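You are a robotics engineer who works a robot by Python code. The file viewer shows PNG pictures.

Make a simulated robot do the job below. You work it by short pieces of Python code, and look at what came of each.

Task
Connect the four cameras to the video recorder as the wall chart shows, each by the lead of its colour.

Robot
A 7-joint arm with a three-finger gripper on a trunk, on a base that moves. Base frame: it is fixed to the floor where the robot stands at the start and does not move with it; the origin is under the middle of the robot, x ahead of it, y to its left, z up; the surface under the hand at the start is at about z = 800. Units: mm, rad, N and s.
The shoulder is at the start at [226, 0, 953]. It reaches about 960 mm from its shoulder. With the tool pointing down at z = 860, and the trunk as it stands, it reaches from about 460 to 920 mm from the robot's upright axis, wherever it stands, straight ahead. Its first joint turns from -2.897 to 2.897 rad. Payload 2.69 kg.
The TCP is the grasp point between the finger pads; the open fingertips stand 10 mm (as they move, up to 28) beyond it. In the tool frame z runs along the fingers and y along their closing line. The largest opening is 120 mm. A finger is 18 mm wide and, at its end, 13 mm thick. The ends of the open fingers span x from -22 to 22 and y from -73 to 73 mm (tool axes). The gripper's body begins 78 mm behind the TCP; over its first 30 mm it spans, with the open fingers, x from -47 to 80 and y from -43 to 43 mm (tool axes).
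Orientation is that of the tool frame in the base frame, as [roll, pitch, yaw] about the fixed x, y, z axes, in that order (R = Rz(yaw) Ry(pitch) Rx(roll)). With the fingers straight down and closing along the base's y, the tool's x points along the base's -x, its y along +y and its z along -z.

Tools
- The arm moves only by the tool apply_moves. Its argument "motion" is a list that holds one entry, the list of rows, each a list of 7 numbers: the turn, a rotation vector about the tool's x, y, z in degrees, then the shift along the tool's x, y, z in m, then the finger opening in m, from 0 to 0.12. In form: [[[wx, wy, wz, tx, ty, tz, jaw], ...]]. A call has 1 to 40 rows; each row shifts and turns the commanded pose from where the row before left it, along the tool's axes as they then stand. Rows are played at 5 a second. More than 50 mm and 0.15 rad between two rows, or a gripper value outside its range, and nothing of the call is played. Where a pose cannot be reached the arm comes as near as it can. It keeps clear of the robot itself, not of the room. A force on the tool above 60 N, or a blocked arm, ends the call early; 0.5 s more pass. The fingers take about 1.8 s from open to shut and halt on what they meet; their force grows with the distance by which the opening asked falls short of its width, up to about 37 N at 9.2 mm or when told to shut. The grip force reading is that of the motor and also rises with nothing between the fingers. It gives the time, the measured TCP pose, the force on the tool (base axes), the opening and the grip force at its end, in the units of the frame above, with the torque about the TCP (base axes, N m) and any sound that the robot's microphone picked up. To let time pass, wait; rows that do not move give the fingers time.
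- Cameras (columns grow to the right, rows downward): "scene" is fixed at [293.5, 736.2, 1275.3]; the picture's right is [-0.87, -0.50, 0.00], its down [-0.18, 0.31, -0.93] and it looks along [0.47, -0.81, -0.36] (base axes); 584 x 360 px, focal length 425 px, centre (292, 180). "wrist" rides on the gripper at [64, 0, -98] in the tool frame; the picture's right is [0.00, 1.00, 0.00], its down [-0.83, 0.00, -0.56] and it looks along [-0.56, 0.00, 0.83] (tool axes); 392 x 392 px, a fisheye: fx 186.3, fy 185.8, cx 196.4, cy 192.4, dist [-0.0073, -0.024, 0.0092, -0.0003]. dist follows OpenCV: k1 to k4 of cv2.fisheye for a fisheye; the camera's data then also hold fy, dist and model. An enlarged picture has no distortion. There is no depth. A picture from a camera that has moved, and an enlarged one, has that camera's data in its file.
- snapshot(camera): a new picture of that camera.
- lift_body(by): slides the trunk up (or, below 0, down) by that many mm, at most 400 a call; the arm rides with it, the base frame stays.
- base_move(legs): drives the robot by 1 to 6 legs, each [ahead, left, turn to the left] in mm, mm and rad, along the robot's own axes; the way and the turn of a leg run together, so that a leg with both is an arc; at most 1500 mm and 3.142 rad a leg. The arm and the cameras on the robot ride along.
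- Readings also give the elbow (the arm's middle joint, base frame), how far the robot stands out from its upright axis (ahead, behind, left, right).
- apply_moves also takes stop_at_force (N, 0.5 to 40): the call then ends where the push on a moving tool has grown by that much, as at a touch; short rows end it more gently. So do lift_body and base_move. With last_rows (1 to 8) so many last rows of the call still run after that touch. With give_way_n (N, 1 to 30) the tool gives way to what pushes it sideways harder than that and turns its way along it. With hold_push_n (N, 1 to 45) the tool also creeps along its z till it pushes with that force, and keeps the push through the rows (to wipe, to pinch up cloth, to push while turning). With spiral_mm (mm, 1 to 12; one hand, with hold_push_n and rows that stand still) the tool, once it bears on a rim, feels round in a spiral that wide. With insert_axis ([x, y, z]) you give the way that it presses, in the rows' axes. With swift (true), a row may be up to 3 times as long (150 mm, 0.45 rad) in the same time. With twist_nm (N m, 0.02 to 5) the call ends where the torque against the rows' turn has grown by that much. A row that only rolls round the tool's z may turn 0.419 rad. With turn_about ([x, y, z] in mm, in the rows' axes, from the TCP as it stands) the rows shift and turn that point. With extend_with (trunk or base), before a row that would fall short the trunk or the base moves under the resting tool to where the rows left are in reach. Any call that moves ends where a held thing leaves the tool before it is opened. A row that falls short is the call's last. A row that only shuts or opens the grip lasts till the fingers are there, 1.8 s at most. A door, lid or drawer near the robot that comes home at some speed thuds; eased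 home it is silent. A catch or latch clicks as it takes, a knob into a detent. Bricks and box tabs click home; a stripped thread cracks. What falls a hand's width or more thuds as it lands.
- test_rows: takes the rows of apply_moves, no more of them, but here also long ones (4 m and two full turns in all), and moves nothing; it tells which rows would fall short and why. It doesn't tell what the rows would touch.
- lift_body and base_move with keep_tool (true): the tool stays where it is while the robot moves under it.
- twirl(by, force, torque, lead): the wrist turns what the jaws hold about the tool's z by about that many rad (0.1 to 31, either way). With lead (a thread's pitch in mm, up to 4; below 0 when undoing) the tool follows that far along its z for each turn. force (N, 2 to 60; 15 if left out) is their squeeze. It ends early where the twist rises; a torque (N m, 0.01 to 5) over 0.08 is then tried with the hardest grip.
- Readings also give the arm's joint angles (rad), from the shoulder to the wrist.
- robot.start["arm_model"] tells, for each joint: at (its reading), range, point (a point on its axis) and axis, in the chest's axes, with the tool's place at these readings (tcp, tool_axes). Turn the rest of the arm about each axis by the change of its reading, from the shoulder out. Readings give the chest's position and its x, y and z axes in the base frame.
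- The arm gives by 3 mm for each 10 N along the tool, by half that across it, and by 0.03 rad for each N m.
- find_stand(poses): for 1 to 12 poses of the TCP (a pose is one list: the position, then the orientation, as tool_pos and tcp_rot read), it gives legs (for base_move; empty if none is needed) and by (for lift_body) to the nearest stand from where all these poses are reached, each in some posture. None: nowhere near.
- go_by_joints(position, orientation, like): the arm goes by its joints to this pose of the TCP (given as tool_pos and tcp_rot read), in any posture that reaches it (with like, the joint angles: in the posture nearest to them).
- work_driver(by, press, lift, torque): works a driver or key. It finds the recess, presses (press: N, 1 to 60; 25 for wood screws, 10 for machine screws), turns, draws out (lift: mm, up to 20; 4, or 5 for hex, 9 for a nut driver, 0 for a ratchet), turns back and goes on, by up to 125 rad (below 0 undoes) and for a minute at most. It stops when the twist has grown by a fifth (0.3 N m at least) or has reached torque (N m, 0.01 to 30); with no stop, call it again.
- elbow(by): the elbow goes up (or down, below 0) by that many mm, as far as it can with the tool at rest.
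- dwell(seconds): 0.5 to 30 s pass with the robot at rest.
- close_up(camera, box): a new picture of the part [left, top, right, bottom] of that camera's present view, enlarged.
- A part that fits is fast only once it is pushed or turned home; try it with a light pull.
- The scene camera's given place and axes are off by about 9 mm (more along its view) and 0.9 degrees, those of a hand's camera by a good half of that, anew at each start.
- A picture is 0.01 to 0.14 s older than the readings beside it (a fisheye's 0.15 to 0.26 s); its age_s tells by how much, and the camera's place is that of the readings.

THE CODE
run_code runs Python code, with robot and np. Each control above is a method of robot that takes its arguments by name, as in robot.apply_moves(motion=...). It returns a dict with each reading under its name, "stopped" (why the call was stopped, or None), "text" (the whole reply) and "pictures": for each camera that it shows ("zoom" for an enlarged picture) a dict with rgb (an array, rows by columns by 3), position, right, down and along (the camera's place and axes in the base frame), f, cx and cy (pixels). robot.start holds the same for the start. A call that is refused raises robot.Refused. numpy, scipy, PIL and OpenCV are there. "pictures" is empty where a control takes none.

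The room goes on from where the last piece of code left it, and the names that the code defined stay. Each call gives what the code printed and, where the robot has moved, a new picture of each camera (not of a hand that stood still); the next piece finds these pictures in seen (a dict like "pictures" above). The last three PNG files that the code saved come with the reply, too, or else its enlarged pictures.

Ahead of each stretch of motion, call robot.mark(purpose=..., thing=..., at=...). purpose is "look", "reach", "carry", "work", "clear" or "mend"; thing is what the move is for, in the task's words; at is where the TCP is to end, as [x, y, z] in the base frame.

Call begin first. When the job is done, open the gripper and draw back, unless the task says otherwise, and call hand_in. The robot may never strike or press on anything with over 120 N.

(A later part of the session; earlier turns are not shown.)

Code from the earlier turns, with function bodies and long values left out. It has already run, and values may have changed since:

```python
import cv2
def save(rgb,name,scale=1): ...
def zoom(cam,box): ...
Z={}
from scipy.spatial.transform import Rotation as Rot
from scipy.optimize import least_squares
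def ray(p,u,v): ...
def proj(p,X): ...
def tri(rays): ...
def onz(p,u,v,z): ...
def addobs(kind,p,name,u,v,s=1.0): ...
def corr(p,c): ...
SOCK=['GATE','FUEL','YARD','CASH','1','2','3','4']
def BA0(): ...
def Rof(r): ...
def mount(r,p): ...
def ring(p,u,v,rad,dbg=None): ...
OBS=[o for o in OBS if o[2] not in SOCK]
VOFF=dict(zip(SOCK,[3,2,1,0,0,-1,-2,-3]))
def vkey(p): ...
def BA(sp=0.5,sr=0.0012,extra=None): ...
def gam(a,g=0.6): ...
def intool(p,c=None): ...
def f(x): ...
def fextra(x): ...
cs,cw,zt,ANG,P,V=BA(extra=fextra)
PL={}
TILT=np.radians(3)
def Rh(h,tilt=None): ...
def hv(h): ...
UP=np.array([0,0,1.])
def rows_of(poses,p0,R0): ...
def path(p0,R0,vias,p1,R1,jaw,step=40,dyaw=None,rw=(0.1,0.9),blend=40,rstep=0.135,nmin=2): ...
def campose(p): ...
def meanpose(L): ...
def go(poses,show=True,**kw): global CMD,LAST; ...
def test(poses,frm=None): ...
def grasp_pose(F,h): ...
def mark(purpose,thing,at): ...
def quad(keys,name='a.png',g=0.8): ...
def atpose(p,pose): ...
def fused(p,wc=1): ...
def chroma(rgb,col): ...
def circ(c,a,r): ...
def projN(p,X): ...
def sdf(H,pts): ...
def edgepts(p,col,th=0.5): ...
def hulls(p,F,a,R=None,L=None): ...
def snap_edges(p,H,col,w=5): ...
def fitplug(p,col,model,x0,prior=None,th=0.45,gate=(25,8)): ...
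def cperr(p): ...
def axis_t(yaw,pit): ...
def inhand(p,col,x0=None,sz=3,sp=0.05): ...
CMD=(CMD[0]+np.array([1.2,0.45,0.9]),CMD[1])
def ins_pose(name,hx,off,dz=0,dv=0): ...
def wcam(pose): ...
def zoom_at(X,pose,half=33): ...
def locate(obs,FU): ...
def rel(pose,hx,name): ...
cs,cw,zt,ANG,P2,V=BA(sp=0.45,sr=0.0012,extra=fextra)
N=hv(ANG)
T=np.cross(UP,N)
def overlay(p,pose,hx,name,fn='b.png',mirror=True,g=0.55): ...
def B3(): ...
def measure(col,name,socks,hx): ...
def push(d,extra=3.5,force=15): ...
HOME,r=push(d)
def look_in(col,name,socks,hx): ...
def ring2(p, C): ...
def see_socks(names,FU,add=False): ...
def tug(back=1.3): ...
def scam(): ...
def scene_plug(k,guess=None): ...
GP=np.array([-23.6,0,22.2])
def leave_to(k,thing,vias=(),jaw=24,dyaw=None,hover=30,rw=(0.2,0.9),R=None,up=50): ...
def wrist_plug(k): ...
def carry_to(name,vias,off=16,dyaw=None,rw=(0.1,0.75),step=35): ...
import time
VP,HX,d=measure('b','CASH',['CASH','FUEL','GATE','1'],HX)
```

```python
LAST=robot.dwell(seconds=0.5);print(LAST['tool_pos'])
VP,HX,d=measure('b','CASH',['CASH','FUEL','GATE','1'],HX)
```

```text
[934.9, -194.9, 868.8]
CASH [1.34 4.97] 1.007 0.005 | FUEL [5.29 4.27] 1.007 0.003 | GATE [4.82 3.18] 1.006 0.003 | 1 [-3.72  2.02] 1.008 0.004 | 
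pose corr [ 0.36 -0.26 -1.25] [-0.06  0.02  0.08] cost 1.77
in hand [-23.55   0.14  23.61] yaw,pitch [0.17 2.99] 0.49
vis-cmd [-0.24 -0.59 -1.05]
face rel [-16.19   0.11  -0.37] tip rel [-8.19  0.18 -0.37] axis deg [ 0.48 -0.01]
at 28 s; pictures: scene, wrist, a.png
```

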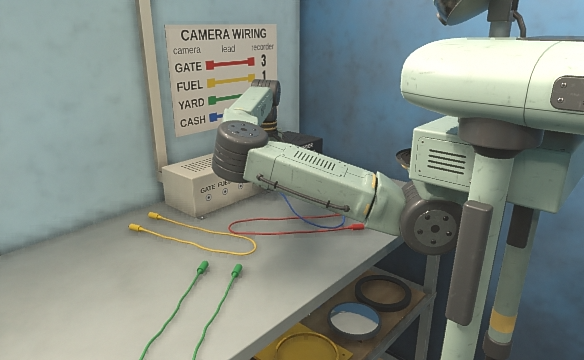

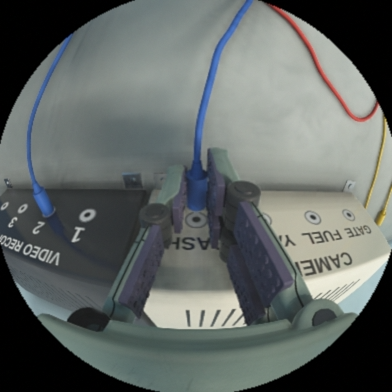

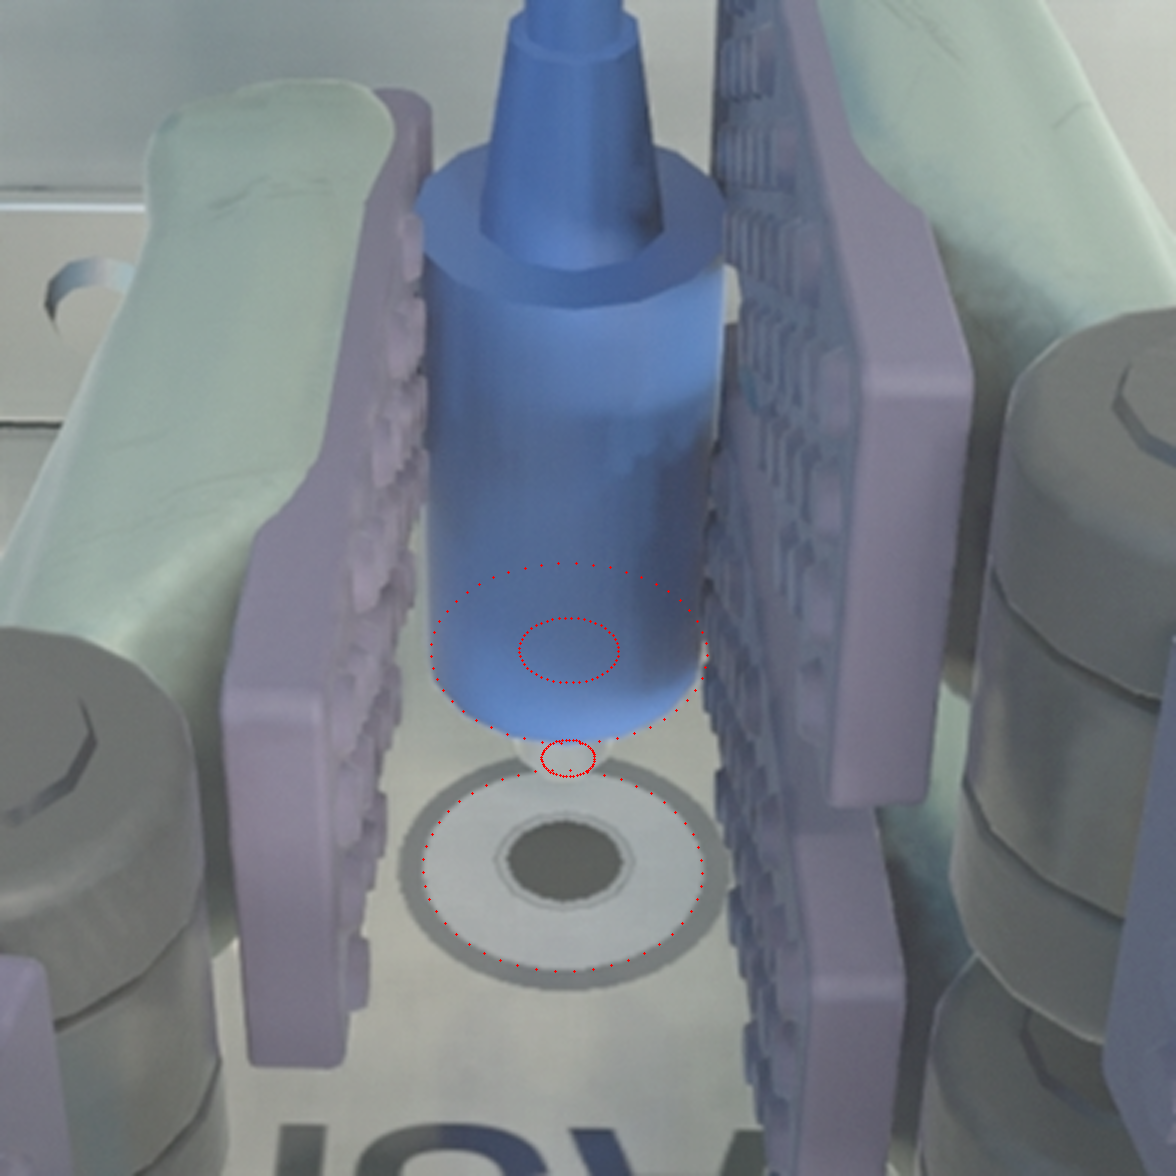

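```python
ob=see_socks(['CASH','FUEL','GATE','1','3'],fused(seen['wrist'],0),add=True)
def push(d,extra=5.5,force=25):
    base=CMD[0]-B3().T@d;R=CMD[1]
    us=np.linspace(d[0],extra,int(np.ceil((extra-d[0])/2.8))+1)[1:]
    r=go([(base+N*u,R,0) for u in list(us)+[extra]],stop_at_force=force);return base,r
def look_in(name,socks,hx):
    p=zoom('wrist',[158,160,238,240]);FU=fused(p,0)
    ob=see_socks(socks,FU,add=False);VP=locate(ob,FU) if any(o[3]<0.008 for o in ob) else FU
    print('F table',B3()@LAST['wrist_force'],'vis-cmd',B3()@(VP[0]-CMD[0]))
    d=rel(VP,hx,name);save(gam(p['rgb'],0.7),'a.png',2);return d
def seat(name,thing,socks,d):
    global HOME
    mark('work',thing,CMD[0]-B3().T@d)
    HOME,r=push(d);e=look_in(name,socks,HX)
    if not r['stopped'] and abs(e[0])<0.8:
        tug();e=look_in(name,socks,HX)
    return e
d[1]-=0.15
e=seat('CASH','blue lead into camera socket CASH',['FUEL','GATE','1'],d)
```

```text
CASH [1.29 4.98] 1.007 0.005 | FUEL [5.29 4.26] 1.007 0.002 | GATE [4.81 3.17] 1.006 0.003 | 1 [-3.72  2.02] 1.008 0.004 | 3 [-4.16  0.36] 1.019 0.019 | 
t 29.9 pos [951.4, -199.5, 869.0] err [-5.02  0.3   0.35] [0.35 0.71 0.38] F [-15.8, 4.6, -0.2] T [0.12, 0.28, 0.05] w 14.7 36.7 q [-0.557, 1.824, 1.454, 1.506, 1.358, 1.681, 2.168] elb [771.5, 119.4, 1047.8] stop None
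   > joints allow a turn about the tool's z of: [0.698, -5.236]
   > heard: snap
FUEL [3.71 4.12] 1.007 0.003 | GATE [3.56 2.86] 1.004 0.006 | 1 [-6.35  3.09] 1.012 0.004 | 
pose corr [ 0.27  0.18 -1.34] [-0.02  0.01  0.05] cost 1.26
F table [-16.39   1.48  -0.2 ] vis-cmd [-5.11 -0.46 -0.76]
face rel [ 0.34  0.46 -0.02] tip rel [ 8.34  0.52 -0.12] axis deg [ 0.43 -0.73]
t 31.0 pos [950.0, -199.7, 867.7] err [ 0.26 -1.2  -0.95] [-0.12 -0.42  0.25] F [3.9, -1.1, -0.2] T [0.0, -0.09, -0.01] w 14.7 36.4 q [-0.571, 1.826, 1.449, 1.534, 1.37, 1.665, 2.152] elb [769.9, 120.8, 1047.1] stop None
   > mean force: [2.7, -1.3, -0.65]
   > joints allow a turn about the tool's z of: [0.873, -5.236]
pull [ 2.9  -0.76 -0.65]
FUEL [-3.5  -1.04] 0.998 0.005 | GATE [-1.77 -0.29] 0.997 0.007 | 1 [-10.27  -2.09] 1.005 0.007 | 
pose corr [ 0.92  1.08 -0.39] [-0.   -0.    0.05] cost 1.39
F table [ 4.04 -0.33 -0.2 ] vis-cmd [ 1.25 -0.4  -1.32]
face rel [ 0.34  0.44 -0.1 ] tip rel [ 8.34  0.51 -0.05] axis deg [0.46 0.37]
at 31 s; pictures: scene, wrist, a.png
```

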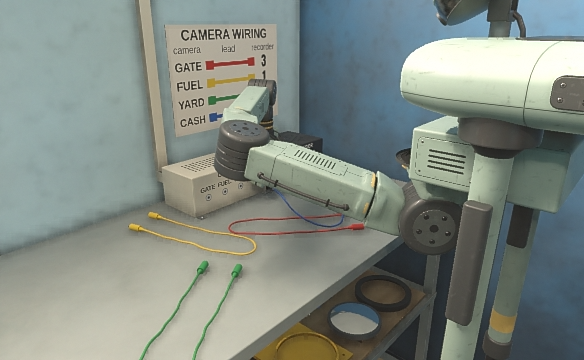

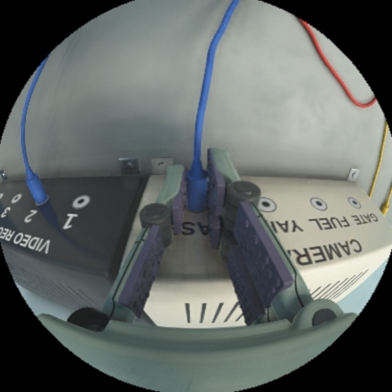

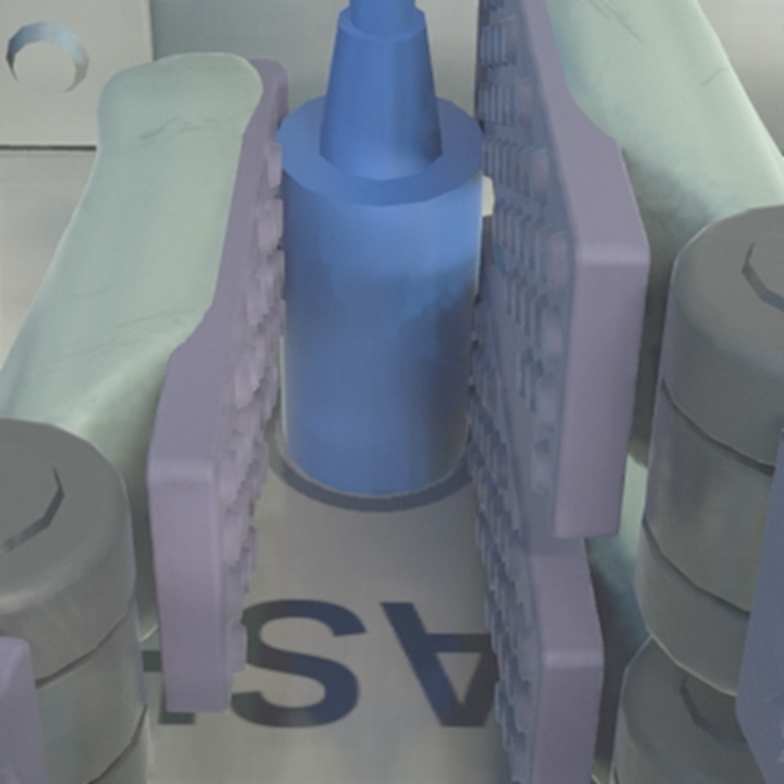

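```python
save(zoom('scene',[270,185,390,259])['rgb'],'a.png',2)
AM=robot.start['arm_model']
def fk(q):
    R=np.eye(3);t=np.zeros(3);pts=[]
    for a,p,ax,q0 in zip(q,AM['point'],AM['axis'],AM['at']):
        pts.append(R@p+t);Rj=Rot.from_rotvec(np.array(ax)*(a-q0)).as_matrix();t=t+R@(p-Rj@p);R=R@Rj
    C=np.array(LAST['chest axes']).T;c=np.array(LAST['chest position'])
    return c+C@(R@AM['tcp']+t),C@R@np.array(AM['tool_axes']).T,[c+C@p for p in pts]
print(fk(LAST['joint angles'])[0],LAST['tool_pos'])
for k in ['r1','r2']:
    pg,Rg=grasp_pose(*PL[k]);dy=(PL[k][1]-ANG)%(2*np.pi)
    W=path(*CMD,[HOME+UP*50-N*25,pg+UP*70],pg,Rg,24,dyaw=dy,rw=(0.12,0.97),rstep=0.148);print(k,len(W));test(W[::2]+W[-1:])
    W=path(*CMD,[HOME+UP*50-N*25,pg+UP*70],pg,Rg,24,dyaw=dy-2*np.pi,rw=(0.12,0.97),rstep=0.148);print(k,len(W));test(W[::2]+W[-1:])
```

```text
[ 950.99 -198.91  867.15] [950.0, -199.7, 867.7]
r1 36
every row is in reach
r1 22
would fall short: row 8, 9, 10, 11, 12 (row 8: joint 6, 7 at its end (1 is at the shoulder); short by 5.0 mm and 0.052 rad; another posture of the arm reaches the last pose; with extend_with the robot looks for a place from which the rows are in reach)
r2 36
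every row is in reach
r2 22
would fall short: row 9, 10, 11, 12 (row 9: joint 6, 7 at its end (1 is at the shoulder); short by 37.0 mm and 0.244 rad; another posture of the arm reaches the last pose; with extend_with the robot looks for a place from which the rows are in reach)
at 31 s; pictures: scene, wrist, a.png
```

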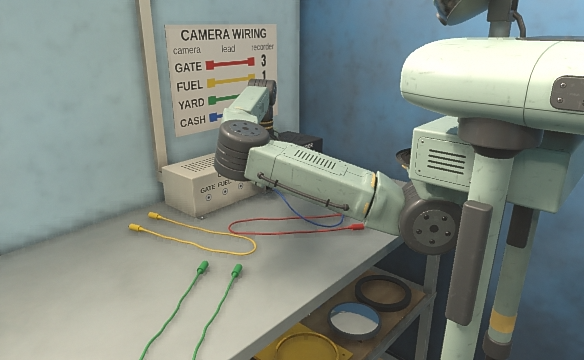

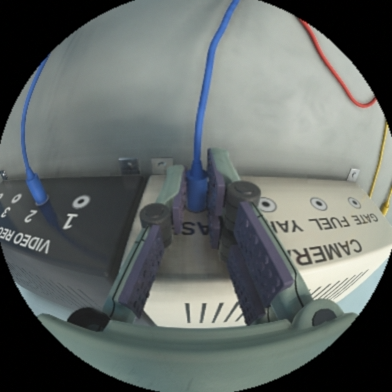

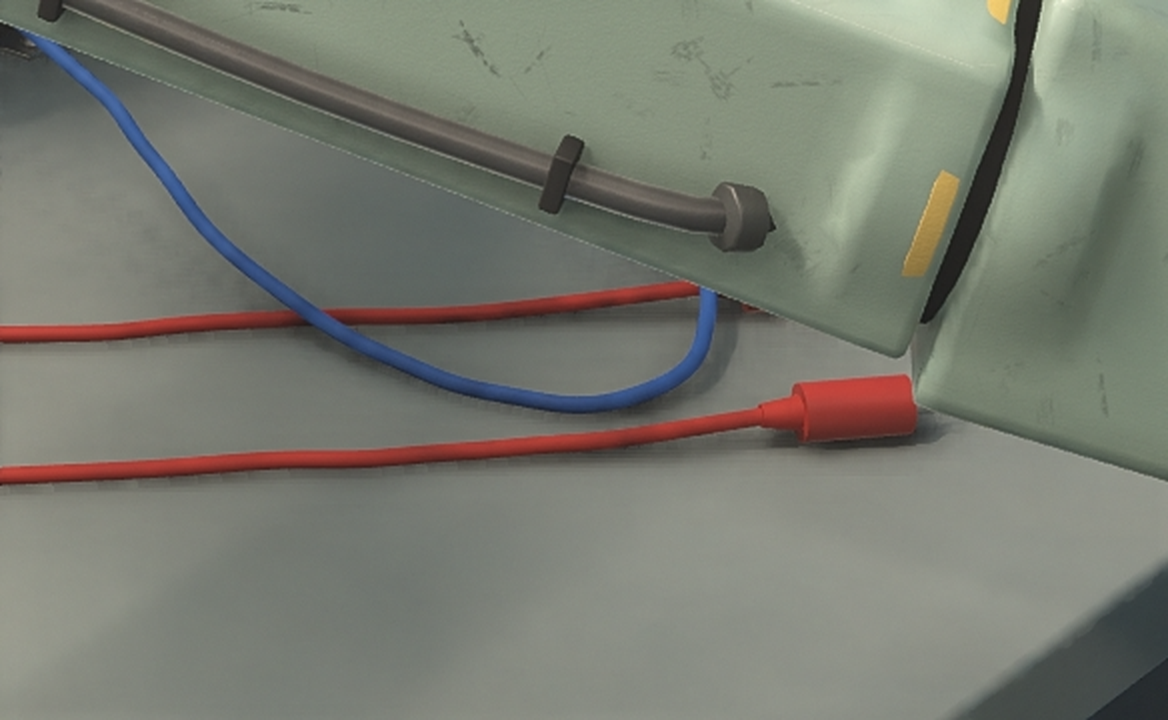

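```python
views=list(dict.fromkeys(vkey(o[1]) for o in OBS if o[0]=='w'));print(views)
LOOSE={views[0]:3,views[1]:2,views[2]:3,views[3]:3,views[4]:3}
def BA(sp=0.55,sr=0.0013,extra=None):
    cnt={}
    for o in OBS: cnt[o[2]]=cnt.get(o[2],0)+1
    names=sorted(n for n in cnt if n not in SOCK and cnt[n]>1)
    views=list(dict.fromkeys(vkey(o[1]) for o in OBS if o[0]=='w'))
    X0=np.array([tri([ray(corr(o[1],cs if o[0]=='s' else cw),o[3],o[4]) for o in OBS if o[2]==n])[0] for n in names])
    nv=len(views)
    def un(x):
        P=dict(zip(names,x[19+6*nv:].reshape(-1,3)));c=x[13:16];a,pit,gap=x[16:19]
        t=np.array([-np.sin(a),np.cos(a),0])
        for k in SOCK: P[k]=c+t*(VOFF[k]*pit-(gap if k.isdigit() else 0))
        return P,dict(zip(views,x[19:19+6*nv].reshape(-1,6)))
    keys=[vkey(o[1]) for o in OBS]
    def f(x):
        c1,c2=x[:6],x[6:12];zt=x[12];P,V=un(x)
        r=[c1[:3]/[7,7,12],c1[3:]/0.013,c2[:3]/4,c2[3:]/0.007,[(zt-800)/3]]
        for i,k in enumerate(views): r+=[V[k][:3]/(sp*LOOSE.get(k,1)),V[k][3:]/(sr*LOOSE.get(k,1)**0.6)]
        cache={}
        for (k,p,n,u,v,s),vk in zip(OBS,keys):
            if n not in P: continue
            kk=(vk,p['f'],p['cx'],p['cy'])
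            if kk not in cache: cache[kk]=corr(p,c1 if k=='s' else c2+V[vk])
            r.append((proj(cache[kk],P[n])-[u,v])/s)
        r.append([(P[n][2]-zt-7.5)/0.5 for n in names if n[0] in 'rbyg' and n[1] in '12'])
        if extra: r.append(extra(x))
        return np.concatenate(r)
    s=least_squares(f,np.r_[cs,cw,800,975,-204,845,-0.193,56,102,np.zeros(6*nv),X0.ravel()],x_scale='jac',max_nfev=8)
    x=s.x;P,V=un(x);sd=np.sqrt(np.diag(np.linalg.inv(s.jac.T@s.jac)))
    print('cs',x[:3],np.degrees(x[3:6]),'cw',x[6:9],np.degrees(x[9:12]),'sd',sd[6:9],np.degrees(sd[9:12]))
    print('zt',round(x[12],2),'CASH',x[13:16],sd[12:16],'ang',round(x[16],4),'pitch,gap',x[17:19],'cost',round(s.cost,1),len(s.fun)-len(x))
    return x[:6],x[6:12],x[12],x[16],P,V
res=BA(extra=fextra)
FLIP=np.diag([-1.,-1,1])
def grasp_pose(F,h,rev=False):
    R=Rh(h);return np.array(F)-R@GP,(R@FLIP if rev else R)
def ins_pose(name,hx,off,dz=0,dv=0):
    rev=abs(hx[3])>1.5
    R=Rh(ANG-(hx[3]-np.pi*rev),hx[4])@(FLIP if rev else np.eye(3));return P[name]-hv(ANG)*off+UP*dz+T*dv-R@hx[:3],R
pg,Rg=grasp_pose(*PL['r1'],True)
W=path(*CMD,[HOME+UP*50-N*25,pg+UP*70],pg,Rg,24)
pp,Rp=ins_pose('3',np.array([23.6,0,22.2,np.pi,TILT]),0)
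W2=path(pg,Rg,[pg+UP*50+hv(PL['r1'][1])*30,pp-N*120],pp,Rp,0)
print(len(W),len(W2));test((W+W2)[::2]+W2[-1:])
```

```text
[(423.8, -191.7, 1169.7), (592.4, -201.6, 1168.7), (868.7, -0.4, 962.5), (868.5, 0.4, 924.2), (831.0, -338.4, 958.8), (866.2, -182.9, 963.4)]
cs [-4.59  1.16  1.66] [ 0.67 -0.42 -0.07] cw [-0.62 -4.64  7.1 ] [ 0.04  0.17 -0.1 ] sd [0.19 0.67 0.79] [0.13 0.07 0.05]
zt 801.57 CASH [ 974.6  -203.85  846.09] [1.13 0.74 0.48 1.07] ang -0.194 pitch,gap [ 56.06 102.15] cost 11.4 131
12 25
every row is in reach
at 31 s; pictures: scene, wrist
```

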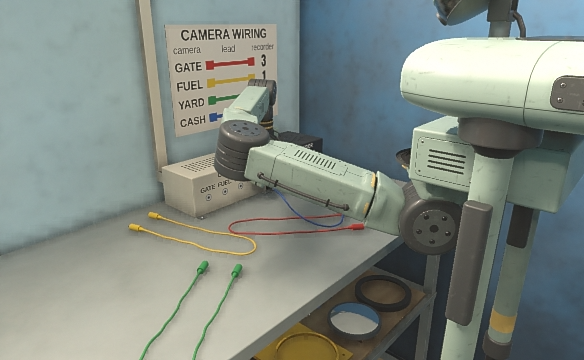

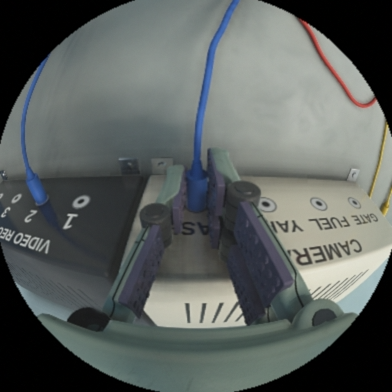

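```python
ZC=808.5;GP=np.array([-23.7,0,23.0])
for k in PL: PL[k][0][2]=ZC
def still(W,n=2): return W+[W[-1]]*n
def leave_to(k,thing,vias=(),jaw=24,dyaw=None,hover=30,rw=(0.2,0.9),up=50,rev=False,fwd=0,rstep=0.135):
    pg,Rg=grasp_pose(*PL[k],rev);ph=pg+UP*hover+hv(PL[k][1])*fwd
    mark('clear','seated plug',HOME+UP*up-N*25)
    go([(CMD[0],CMD[1],jaw)],show=False)
    W=path(*CMD,[HOME+UP*up-N*25,*vias,ph+UP*40],ph,Rg,jaw,dyaw=dyaw,rw=rw,blend=35,rstep=rstep)
    mark('reach',thing,pg)
    go(still(W))
def wrist_plug(k,rev=False,half=42):
    F,h=PL[k];p=zoom_at(F-hv(h)*20,CMD,half);FU=fused(p,2);q=corr(atpose(p,FU),cw)
    x,e,im=fitplug(q,k[0],lambda x:(np.r_[x[:2],ZC],hv(x[2])),[*F[:2],h],gate=(30,15,8))
    x2,e2,_=fitplug(q,k[0],lambda x:(np.r_[x[:2],x[3]],hv(x[2])),[*x,ZC],gate=(8,))
    print(k,x[:2],np.degrees(x[2]),round(e,2),'free z',round(x2[3],1),'was',F,np.degrees(h),'fu-cmd',FU[0]-CMD[0])
    PL[k]=(np.r_[x[:2],ZC],x[2]);pg,Rg=grasp_pose(*PL[k],rev)
    for x0,x1,y0,y1 in [(-9,9,-10,-23),(4,22,10,23),(-22,-4,10,23)]:
        C=np.array([pg+Rg@[a,b,28] for a,b in [(x0,y0),(x1,y0),(x1,y1),(x0,y1)]]);cv2.polylines(im,[np.round(projN(q,C)*2).astype(np.int32)],True,(0,255,255),1)
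    save(im,'a.png');return FU
leave_to('r1','red lead, first plug',rev=True,fwd=12)
FU=wrist_plug('r1',True,50)
```

```text
t 34.5 pos [672.9, -204.4, 858.7] err [ 0.32  0.9  -1.53] [-0.01 -0.24  0.07] F [0.6, 0.3, -0.2] T [0.0, 0.03, -0.01] w 23.7 0.0 q [-0.696, 1.908, 1.271, 2.293, 1.093, 1.522, 0.689] elb [745.9, 160.0, 1083.3] stop None
   > mean force: [0.09, 0.0, -0.27]
   > joints allow a turn about the tool's z of: [2.443, -3.84]
r1 [ 665.38 -212.27] -145.33935662334903 0.88 free z 804.7 was [ 662.1  -212.77  808.5 ] -144.50031099311144 fu-cmd [ 0.19  0.19 -0.71]
at 35 s; pictures: scene, wrist, a.png
```

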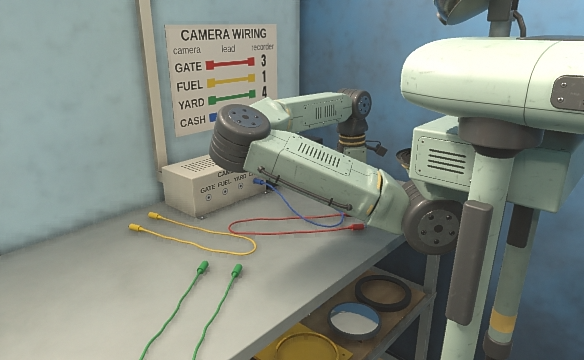

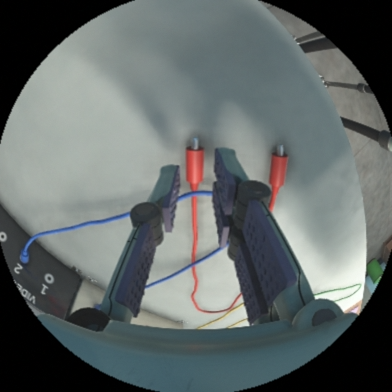

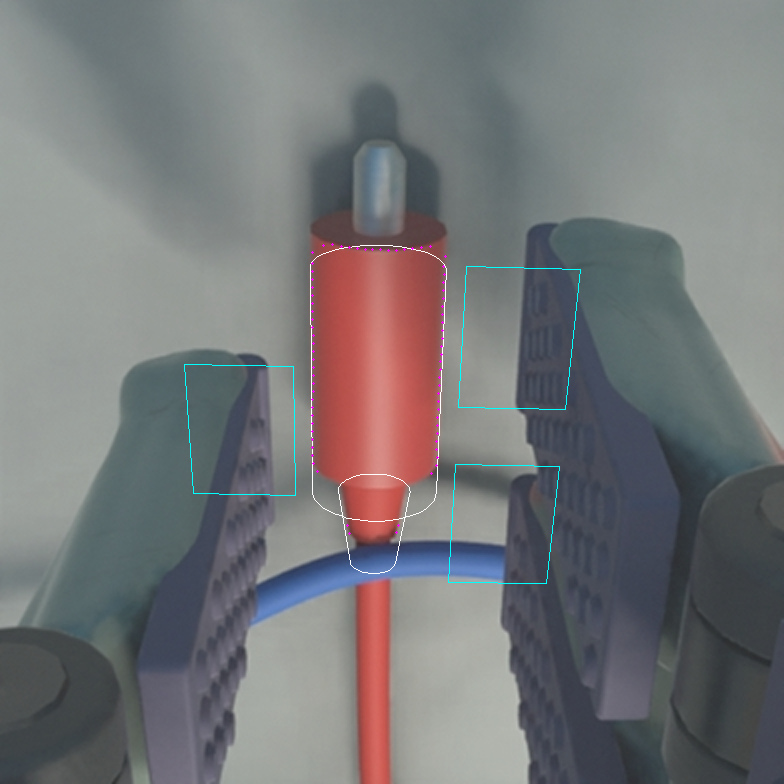

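```python
def coarse(q,col,F,h,dr=8,dh=0.12):
    c=np.clip(chroma(q['rgb'],col),0,0.8)/0.8*2-1;best=None
    for hh in h+np.linspace(-dh,dh,7):
        m=np.zeros(c.shape,np.float32)
        for H in hulls(q,F,hv(hh))[:2]: cv2.fillConvexPoly(m,np.round(H.points[H.vertices]-0.5).astype(np.int32),1.)
        ys,xs=np.nonzero(m);x0,y0=xs.min(),ys.min();t=m[y0:ys.max()+1,x0:xs.max()+1]
        sc_=cv2.matchTemplate(c.astype(np.float32),t,cv2.TM_CCORR);k=np.unravel_index(np.argmax(sc_),sc_.shape)
        if best is None or sc_[k]>best[0]: best=(sc_[k],onz(q,*(proj(q,F)+[k[1]-x0,k[0]-y0]),F[2]),hh)
    return best[1],best[2]
def wrist_plug(k,rev=False,half=42):
    F,h=PL[k];p=zoom_at(F-hv(h)*20,CMD,half);FU=fused(p,2);q=corr(atpose(p,FU),cw)
    F1,h1=coarse(q,k[0],F,h)
    x,e,im=fitplug(q,k[0],lambda x:(np.r_[x[:2],ZC],hv(x[2])),[*F1[:2],h1],gate=(6,))
    x2,e2,_=fitplug(q,k[0],lambda x:(np.r_[x[:2],x[3]],hv(x[2])),[*x,ZC],gate=())
    print(k,x[:2],np.degrees(x[2]),round(e,2),'free z',round(x2[3],1),'was',F,np.degrees(h),'fu-cmd',FU[0]-CMD[0])
    PL[k]=(np.r_[x[:2],ZC],x[2]);pg,Rg=grasp_pose(*PL[k],rev)
    for x0,x1,y0,y1 in [(-9,9,-10,-23),(4,22,10,23),(-22,-4,10,23)]:
        C=np.array([pg+Rg@[a,b,28] for a,b in [(x0,y0),(x1,y0),(x1,y1),(x0,y1)]]);cv2.polylines(im,[np.round(projN(q,C)*2).astype(np.int32)],True,(0,255,255),1)
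    save(im,'a.png');return FU
FU=wrist_plug('r1',True,42)
```

```text
r1 [ 661.85 -214.66] -145.47164007536372 0.69 free z 806.0 was [ 665.38 -212.27  808.5 ] -145.33935662334903 fu-cmd [ 0.19  0.19 -0.71]
at 35 s; pictures: a.png
```

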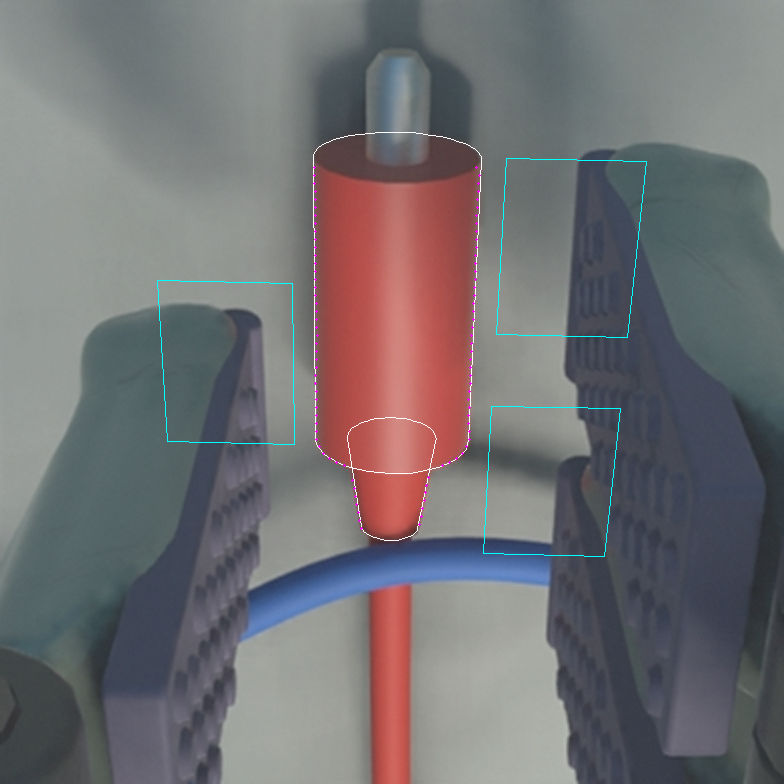

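```python
F,h=PL['r1'];pg,Rg=grasp_pose(F,h,True);pg=pg-(FU[0]-CMD[0])*[1,1,0]
mark('reach','red lead, first plug',pg)
go(still(path(*CMD,[pg+hv(h)*12+UP*1.5],pg,Rg,20.5,step=12,rw=(0,0.5),blend=6)))
p=zoom('wrist',[153,85,243,175]);x,im=inhand(p,'r',[23.7,0,23,np.pi,TILT],sp=0.002);save(im,'a.png');print(cperr(p))
```

```text
t 36.0 pos [682.1, -200.9, 829.3] err [-0.04 -0.15 -0.93] [ 0.09 -0.17  0.29] F [-0.9, -0.2, 0.5] T [0.01, -0.02, 0.02] w 20.3 0.1 q [-0.705, 1.869, 1.349, 2.311, 1.169, 1.491, 0.719] elb [750.5, 164.6, 1065.9] stop None
   > mean force: [-0.83, -0.21, 1.16]
   > joints allow a turn about the tool's z of: [2.443, -3.84]
in hand [23.07 -1.47 23.23] yaw,pitch [180.22   2.97] 0.66
(array([-0.52, -1.15,  0.19]), array([-0.03, -0.21,  0.11]))
at 36 s; pictures: scene, wrist, a.png
```

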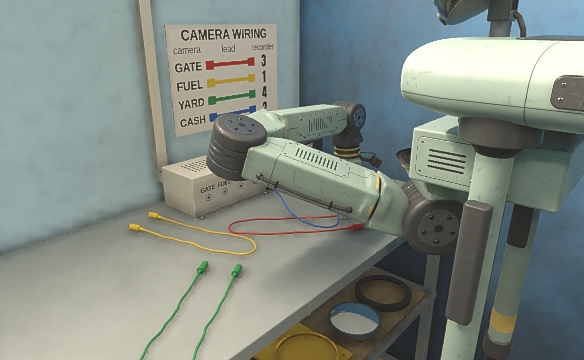

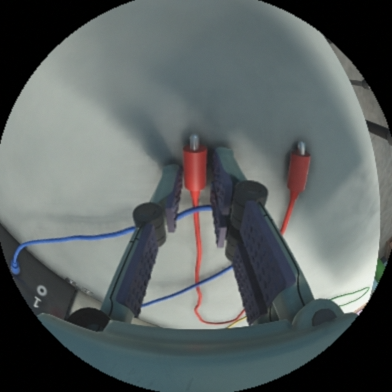

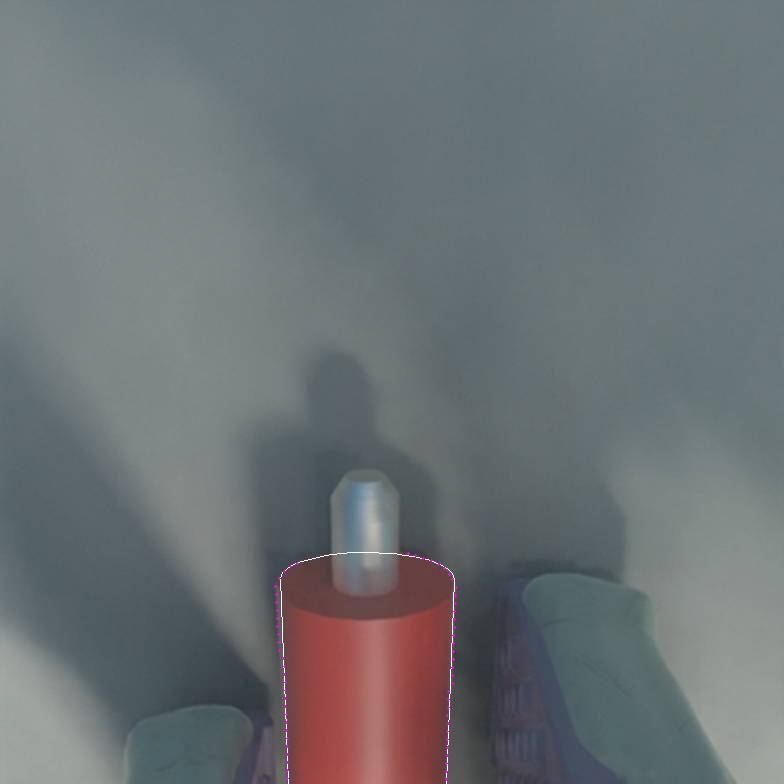

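```python
p=zoom('wrist',[153,130,243,220]);x,im0=inhand(p,'r',[23.1,-1.4,23,np.pi,TILT],sp=0.002)
p1=CMD[0]+CMD[1]@[np.clip(x[0]-24.0,-1.5,1),x[1],0]
go([(p1,CMD[1],20.5),(p1,CMD[1],20.5),(p1,CMD[1],0)])
p=zoom('wrist',[153,130,243,220]);x,im=inhand(p,'r',[24,0,23,np.pi,TILT],sp=0.002);save(np.hstack([im0,im]),'a.png');print(cperr(p))
```

```text
in hand [23.1  -1.56 22.95] yaw,pitch [180.59   2.85] 0.62
t 37.2 pos [685.7, -201.7, 829.1] err [ 1.93 -0.18 -1.08] [ 0.08 -0.18  0.17] F [-0.9, 0.0, -0.1] T [-0.01, 0.01, 0.02] w 13.7 30.5 q [-0.705, 1.869, 1.349, 2.307, 1.171, 1.491, 0.723] elb [750.5, 164.6, 1065.9] stop None
   > mean force: [-0.08, 0.16, 0.25]
   > joints allow a turn about the tool's z of: [2.443, -3.84]
in hand [20.89 -0.36 24.72] yaw,pitch [181.33   2.96] 0.93
(array([-1.86, -0.68,  0.35]), array([0.13, 0.02, 0.11]))
at 37 s; pictures: scene, wrist, a.png
```

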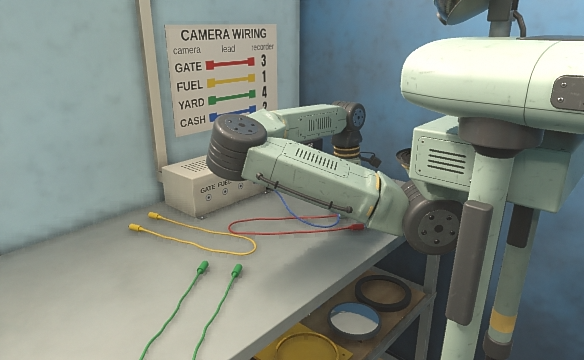

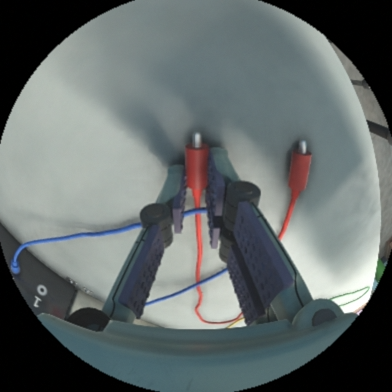

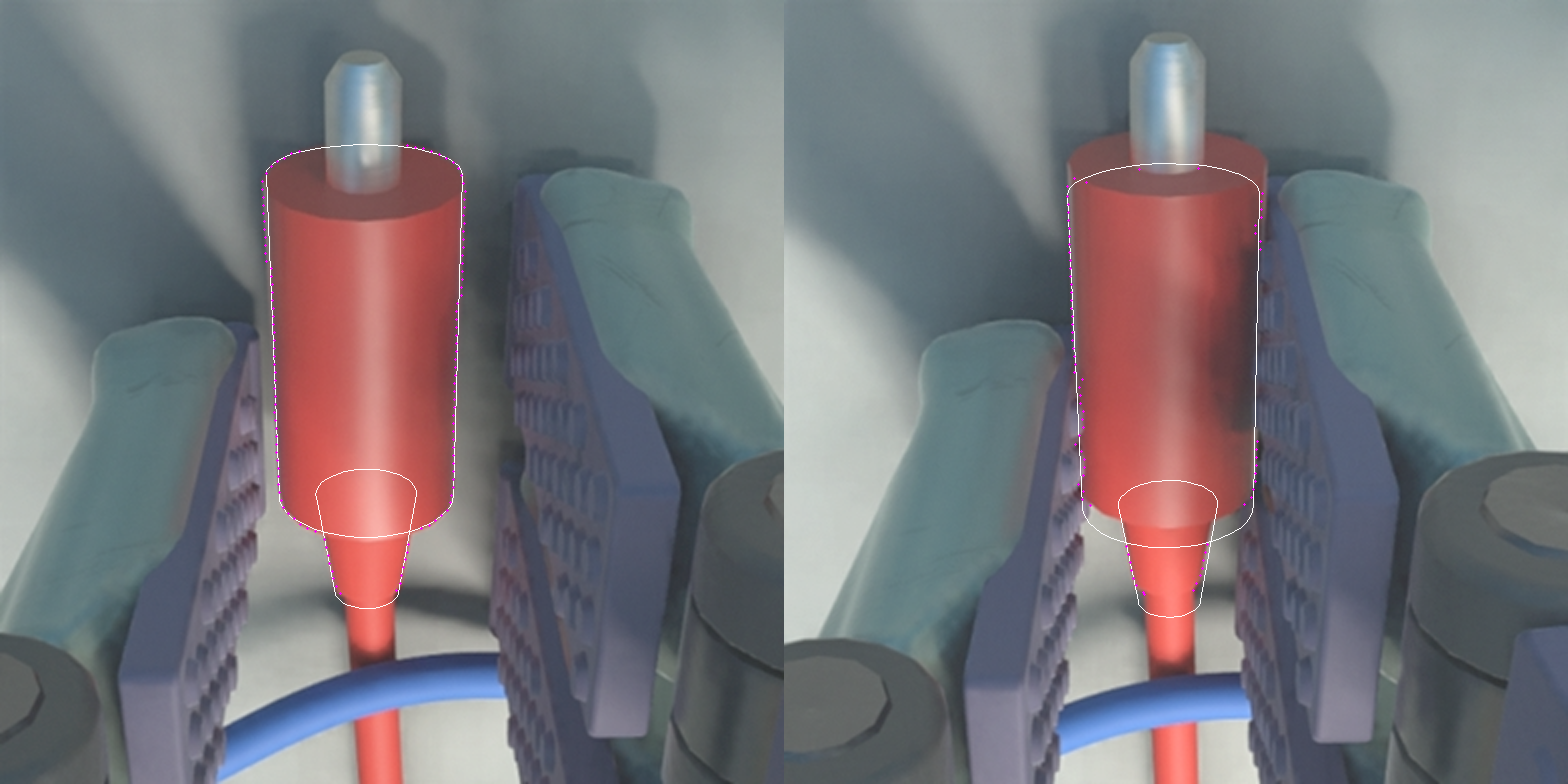

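```python
def inhand(p,col,x0=None,sz=3,sp=0.05,gate=(5,)):
    x0=np.array(x0 if x0 is not None else [*GP,0,TILT])
    x,e,im=fitplug(intool(p),col,lambda x:(x[:3],axis_t(x[3],x[4])),x0,prior=lambda x:[(x[2]-x0[2])/sz,(x[4]-x0[4])/sp],gate=gate)
    print('in hand',x[:3],'yaw,pitch',np.degrees(x[3:]),round(e,2));return x,im
p=zoom('wrist',[158,128,238,208]);x,im=inhand(p,'r',[24.2,0,23,np.pi,TILT],sp=0.002)
x,im2=inhand(p,'r',[24.2,0,23,np.pi,TILT],sp=0.002,sz=0.02);save(np.hstack([im,im2]),'a.png');HX=x;Z['r1hand']=p
```

```text
in hand [24.37 -0.17 22.48] yaw,pitch [180.68   2.57] 0.51
in hand [24.2  -0.19 23.  ] yaw,pitch [180.72   3.  ] 0.53
at 37 s; pictures: a.png
```

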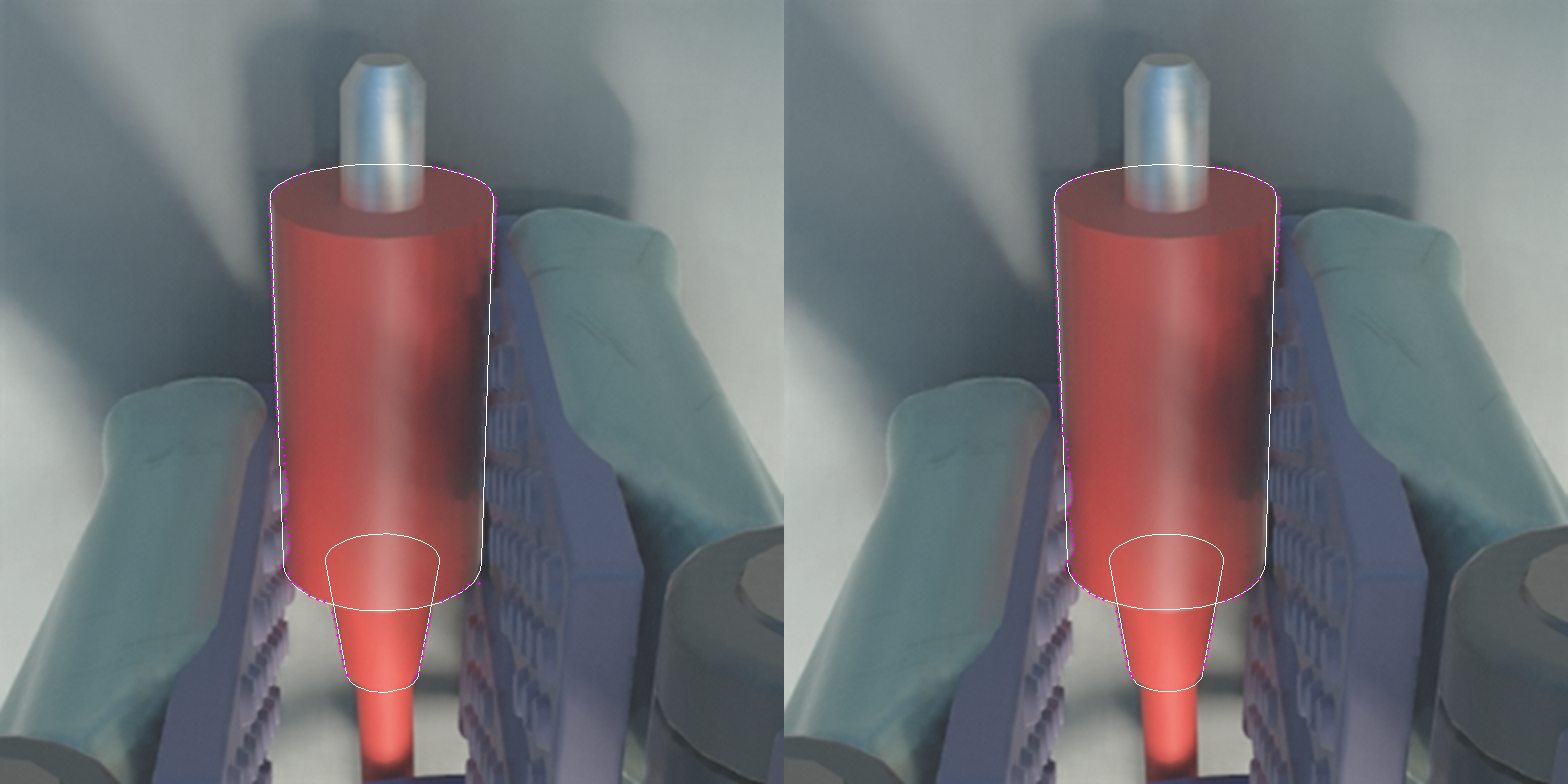

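```python
HX=np.array([24.3,-0.18,22.8,np.pi+np.radians(0.5),TILT])
def uv(u,v,z): return N*u+T*v+UP*z
pp,Rp=ins_pose('3',HX,76,dz=1.0,dv=1.0);print(B3()@CMD[0],B3()@pp)
mark('carry','red lead to recorder socket 3',ins_pose('3',HX,0)[0])
W=path(*CMD,[CMD[0]+UP*22+hv(PL['r1'][1])*22,uv(705,-170,862),pp-N*70],pp,Rp,0,step=30,rw=(0.1,0.92),blend=60);print(len(W))
go(still(W))
p=zoom('wrist',[158,128,238,208]);x,im=inhand(p,'r',HX,sp=0.002,sz=0.02);save(im,'a.png')
FU=fused(p,0);ob=see_socks(['3','4','1'],FU);quad([o[1]['rgb'] for o in ob],'b.png');VP=locate(ob,FU);d=rel(VP,HX,'3');print('vis-cmd',B3()@(VP[0]-CMD[0]))
```

```text
[709.73 -66.59 830.18] [ 894.53 -226.62  867.74]
24
t 42.5 pos [835.2, -394.3, 868.2] err [ 0.76 -0.27  0.46] [ 0.05 -0.22 -0.12] F [-0.5, -0.6, -0.1] T [0.01, 0.0, -0.01] w 13.7 36.9 q [-0.12, 1.922, 1.578, 1.443, 1.276, 1.593, -1.311] elb [772.0, -37.8, 1078.2] stop None
   > mean force: [0.14, 0.17, 0.08]
   > joints allow a turn about the tool's z of: [4.363, -1.745]
in hand [24.1  -0.11 22.8 ] yaw,pitch [180.52   2.99] 0.37
3 [0.92 7.5 ] 0.99 0.013 | 4 [1.44 4.2 ] 1.001 0.014 | 1 [-3.04  3.63] 1.013 0.017 | 
pose corr [0.8  0.   0.27] [-0.   -0.01  0.  ] cost 0.36
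face rel [-74.56   0.24   2.22] tip rel [-66.56   0.22   2.26] axis deg [-0.13  0.28]
vis-cmd [ 1.34 -0.74  1.09]
at 43 s; pictures: scene, wrist, a.png, b.png
```

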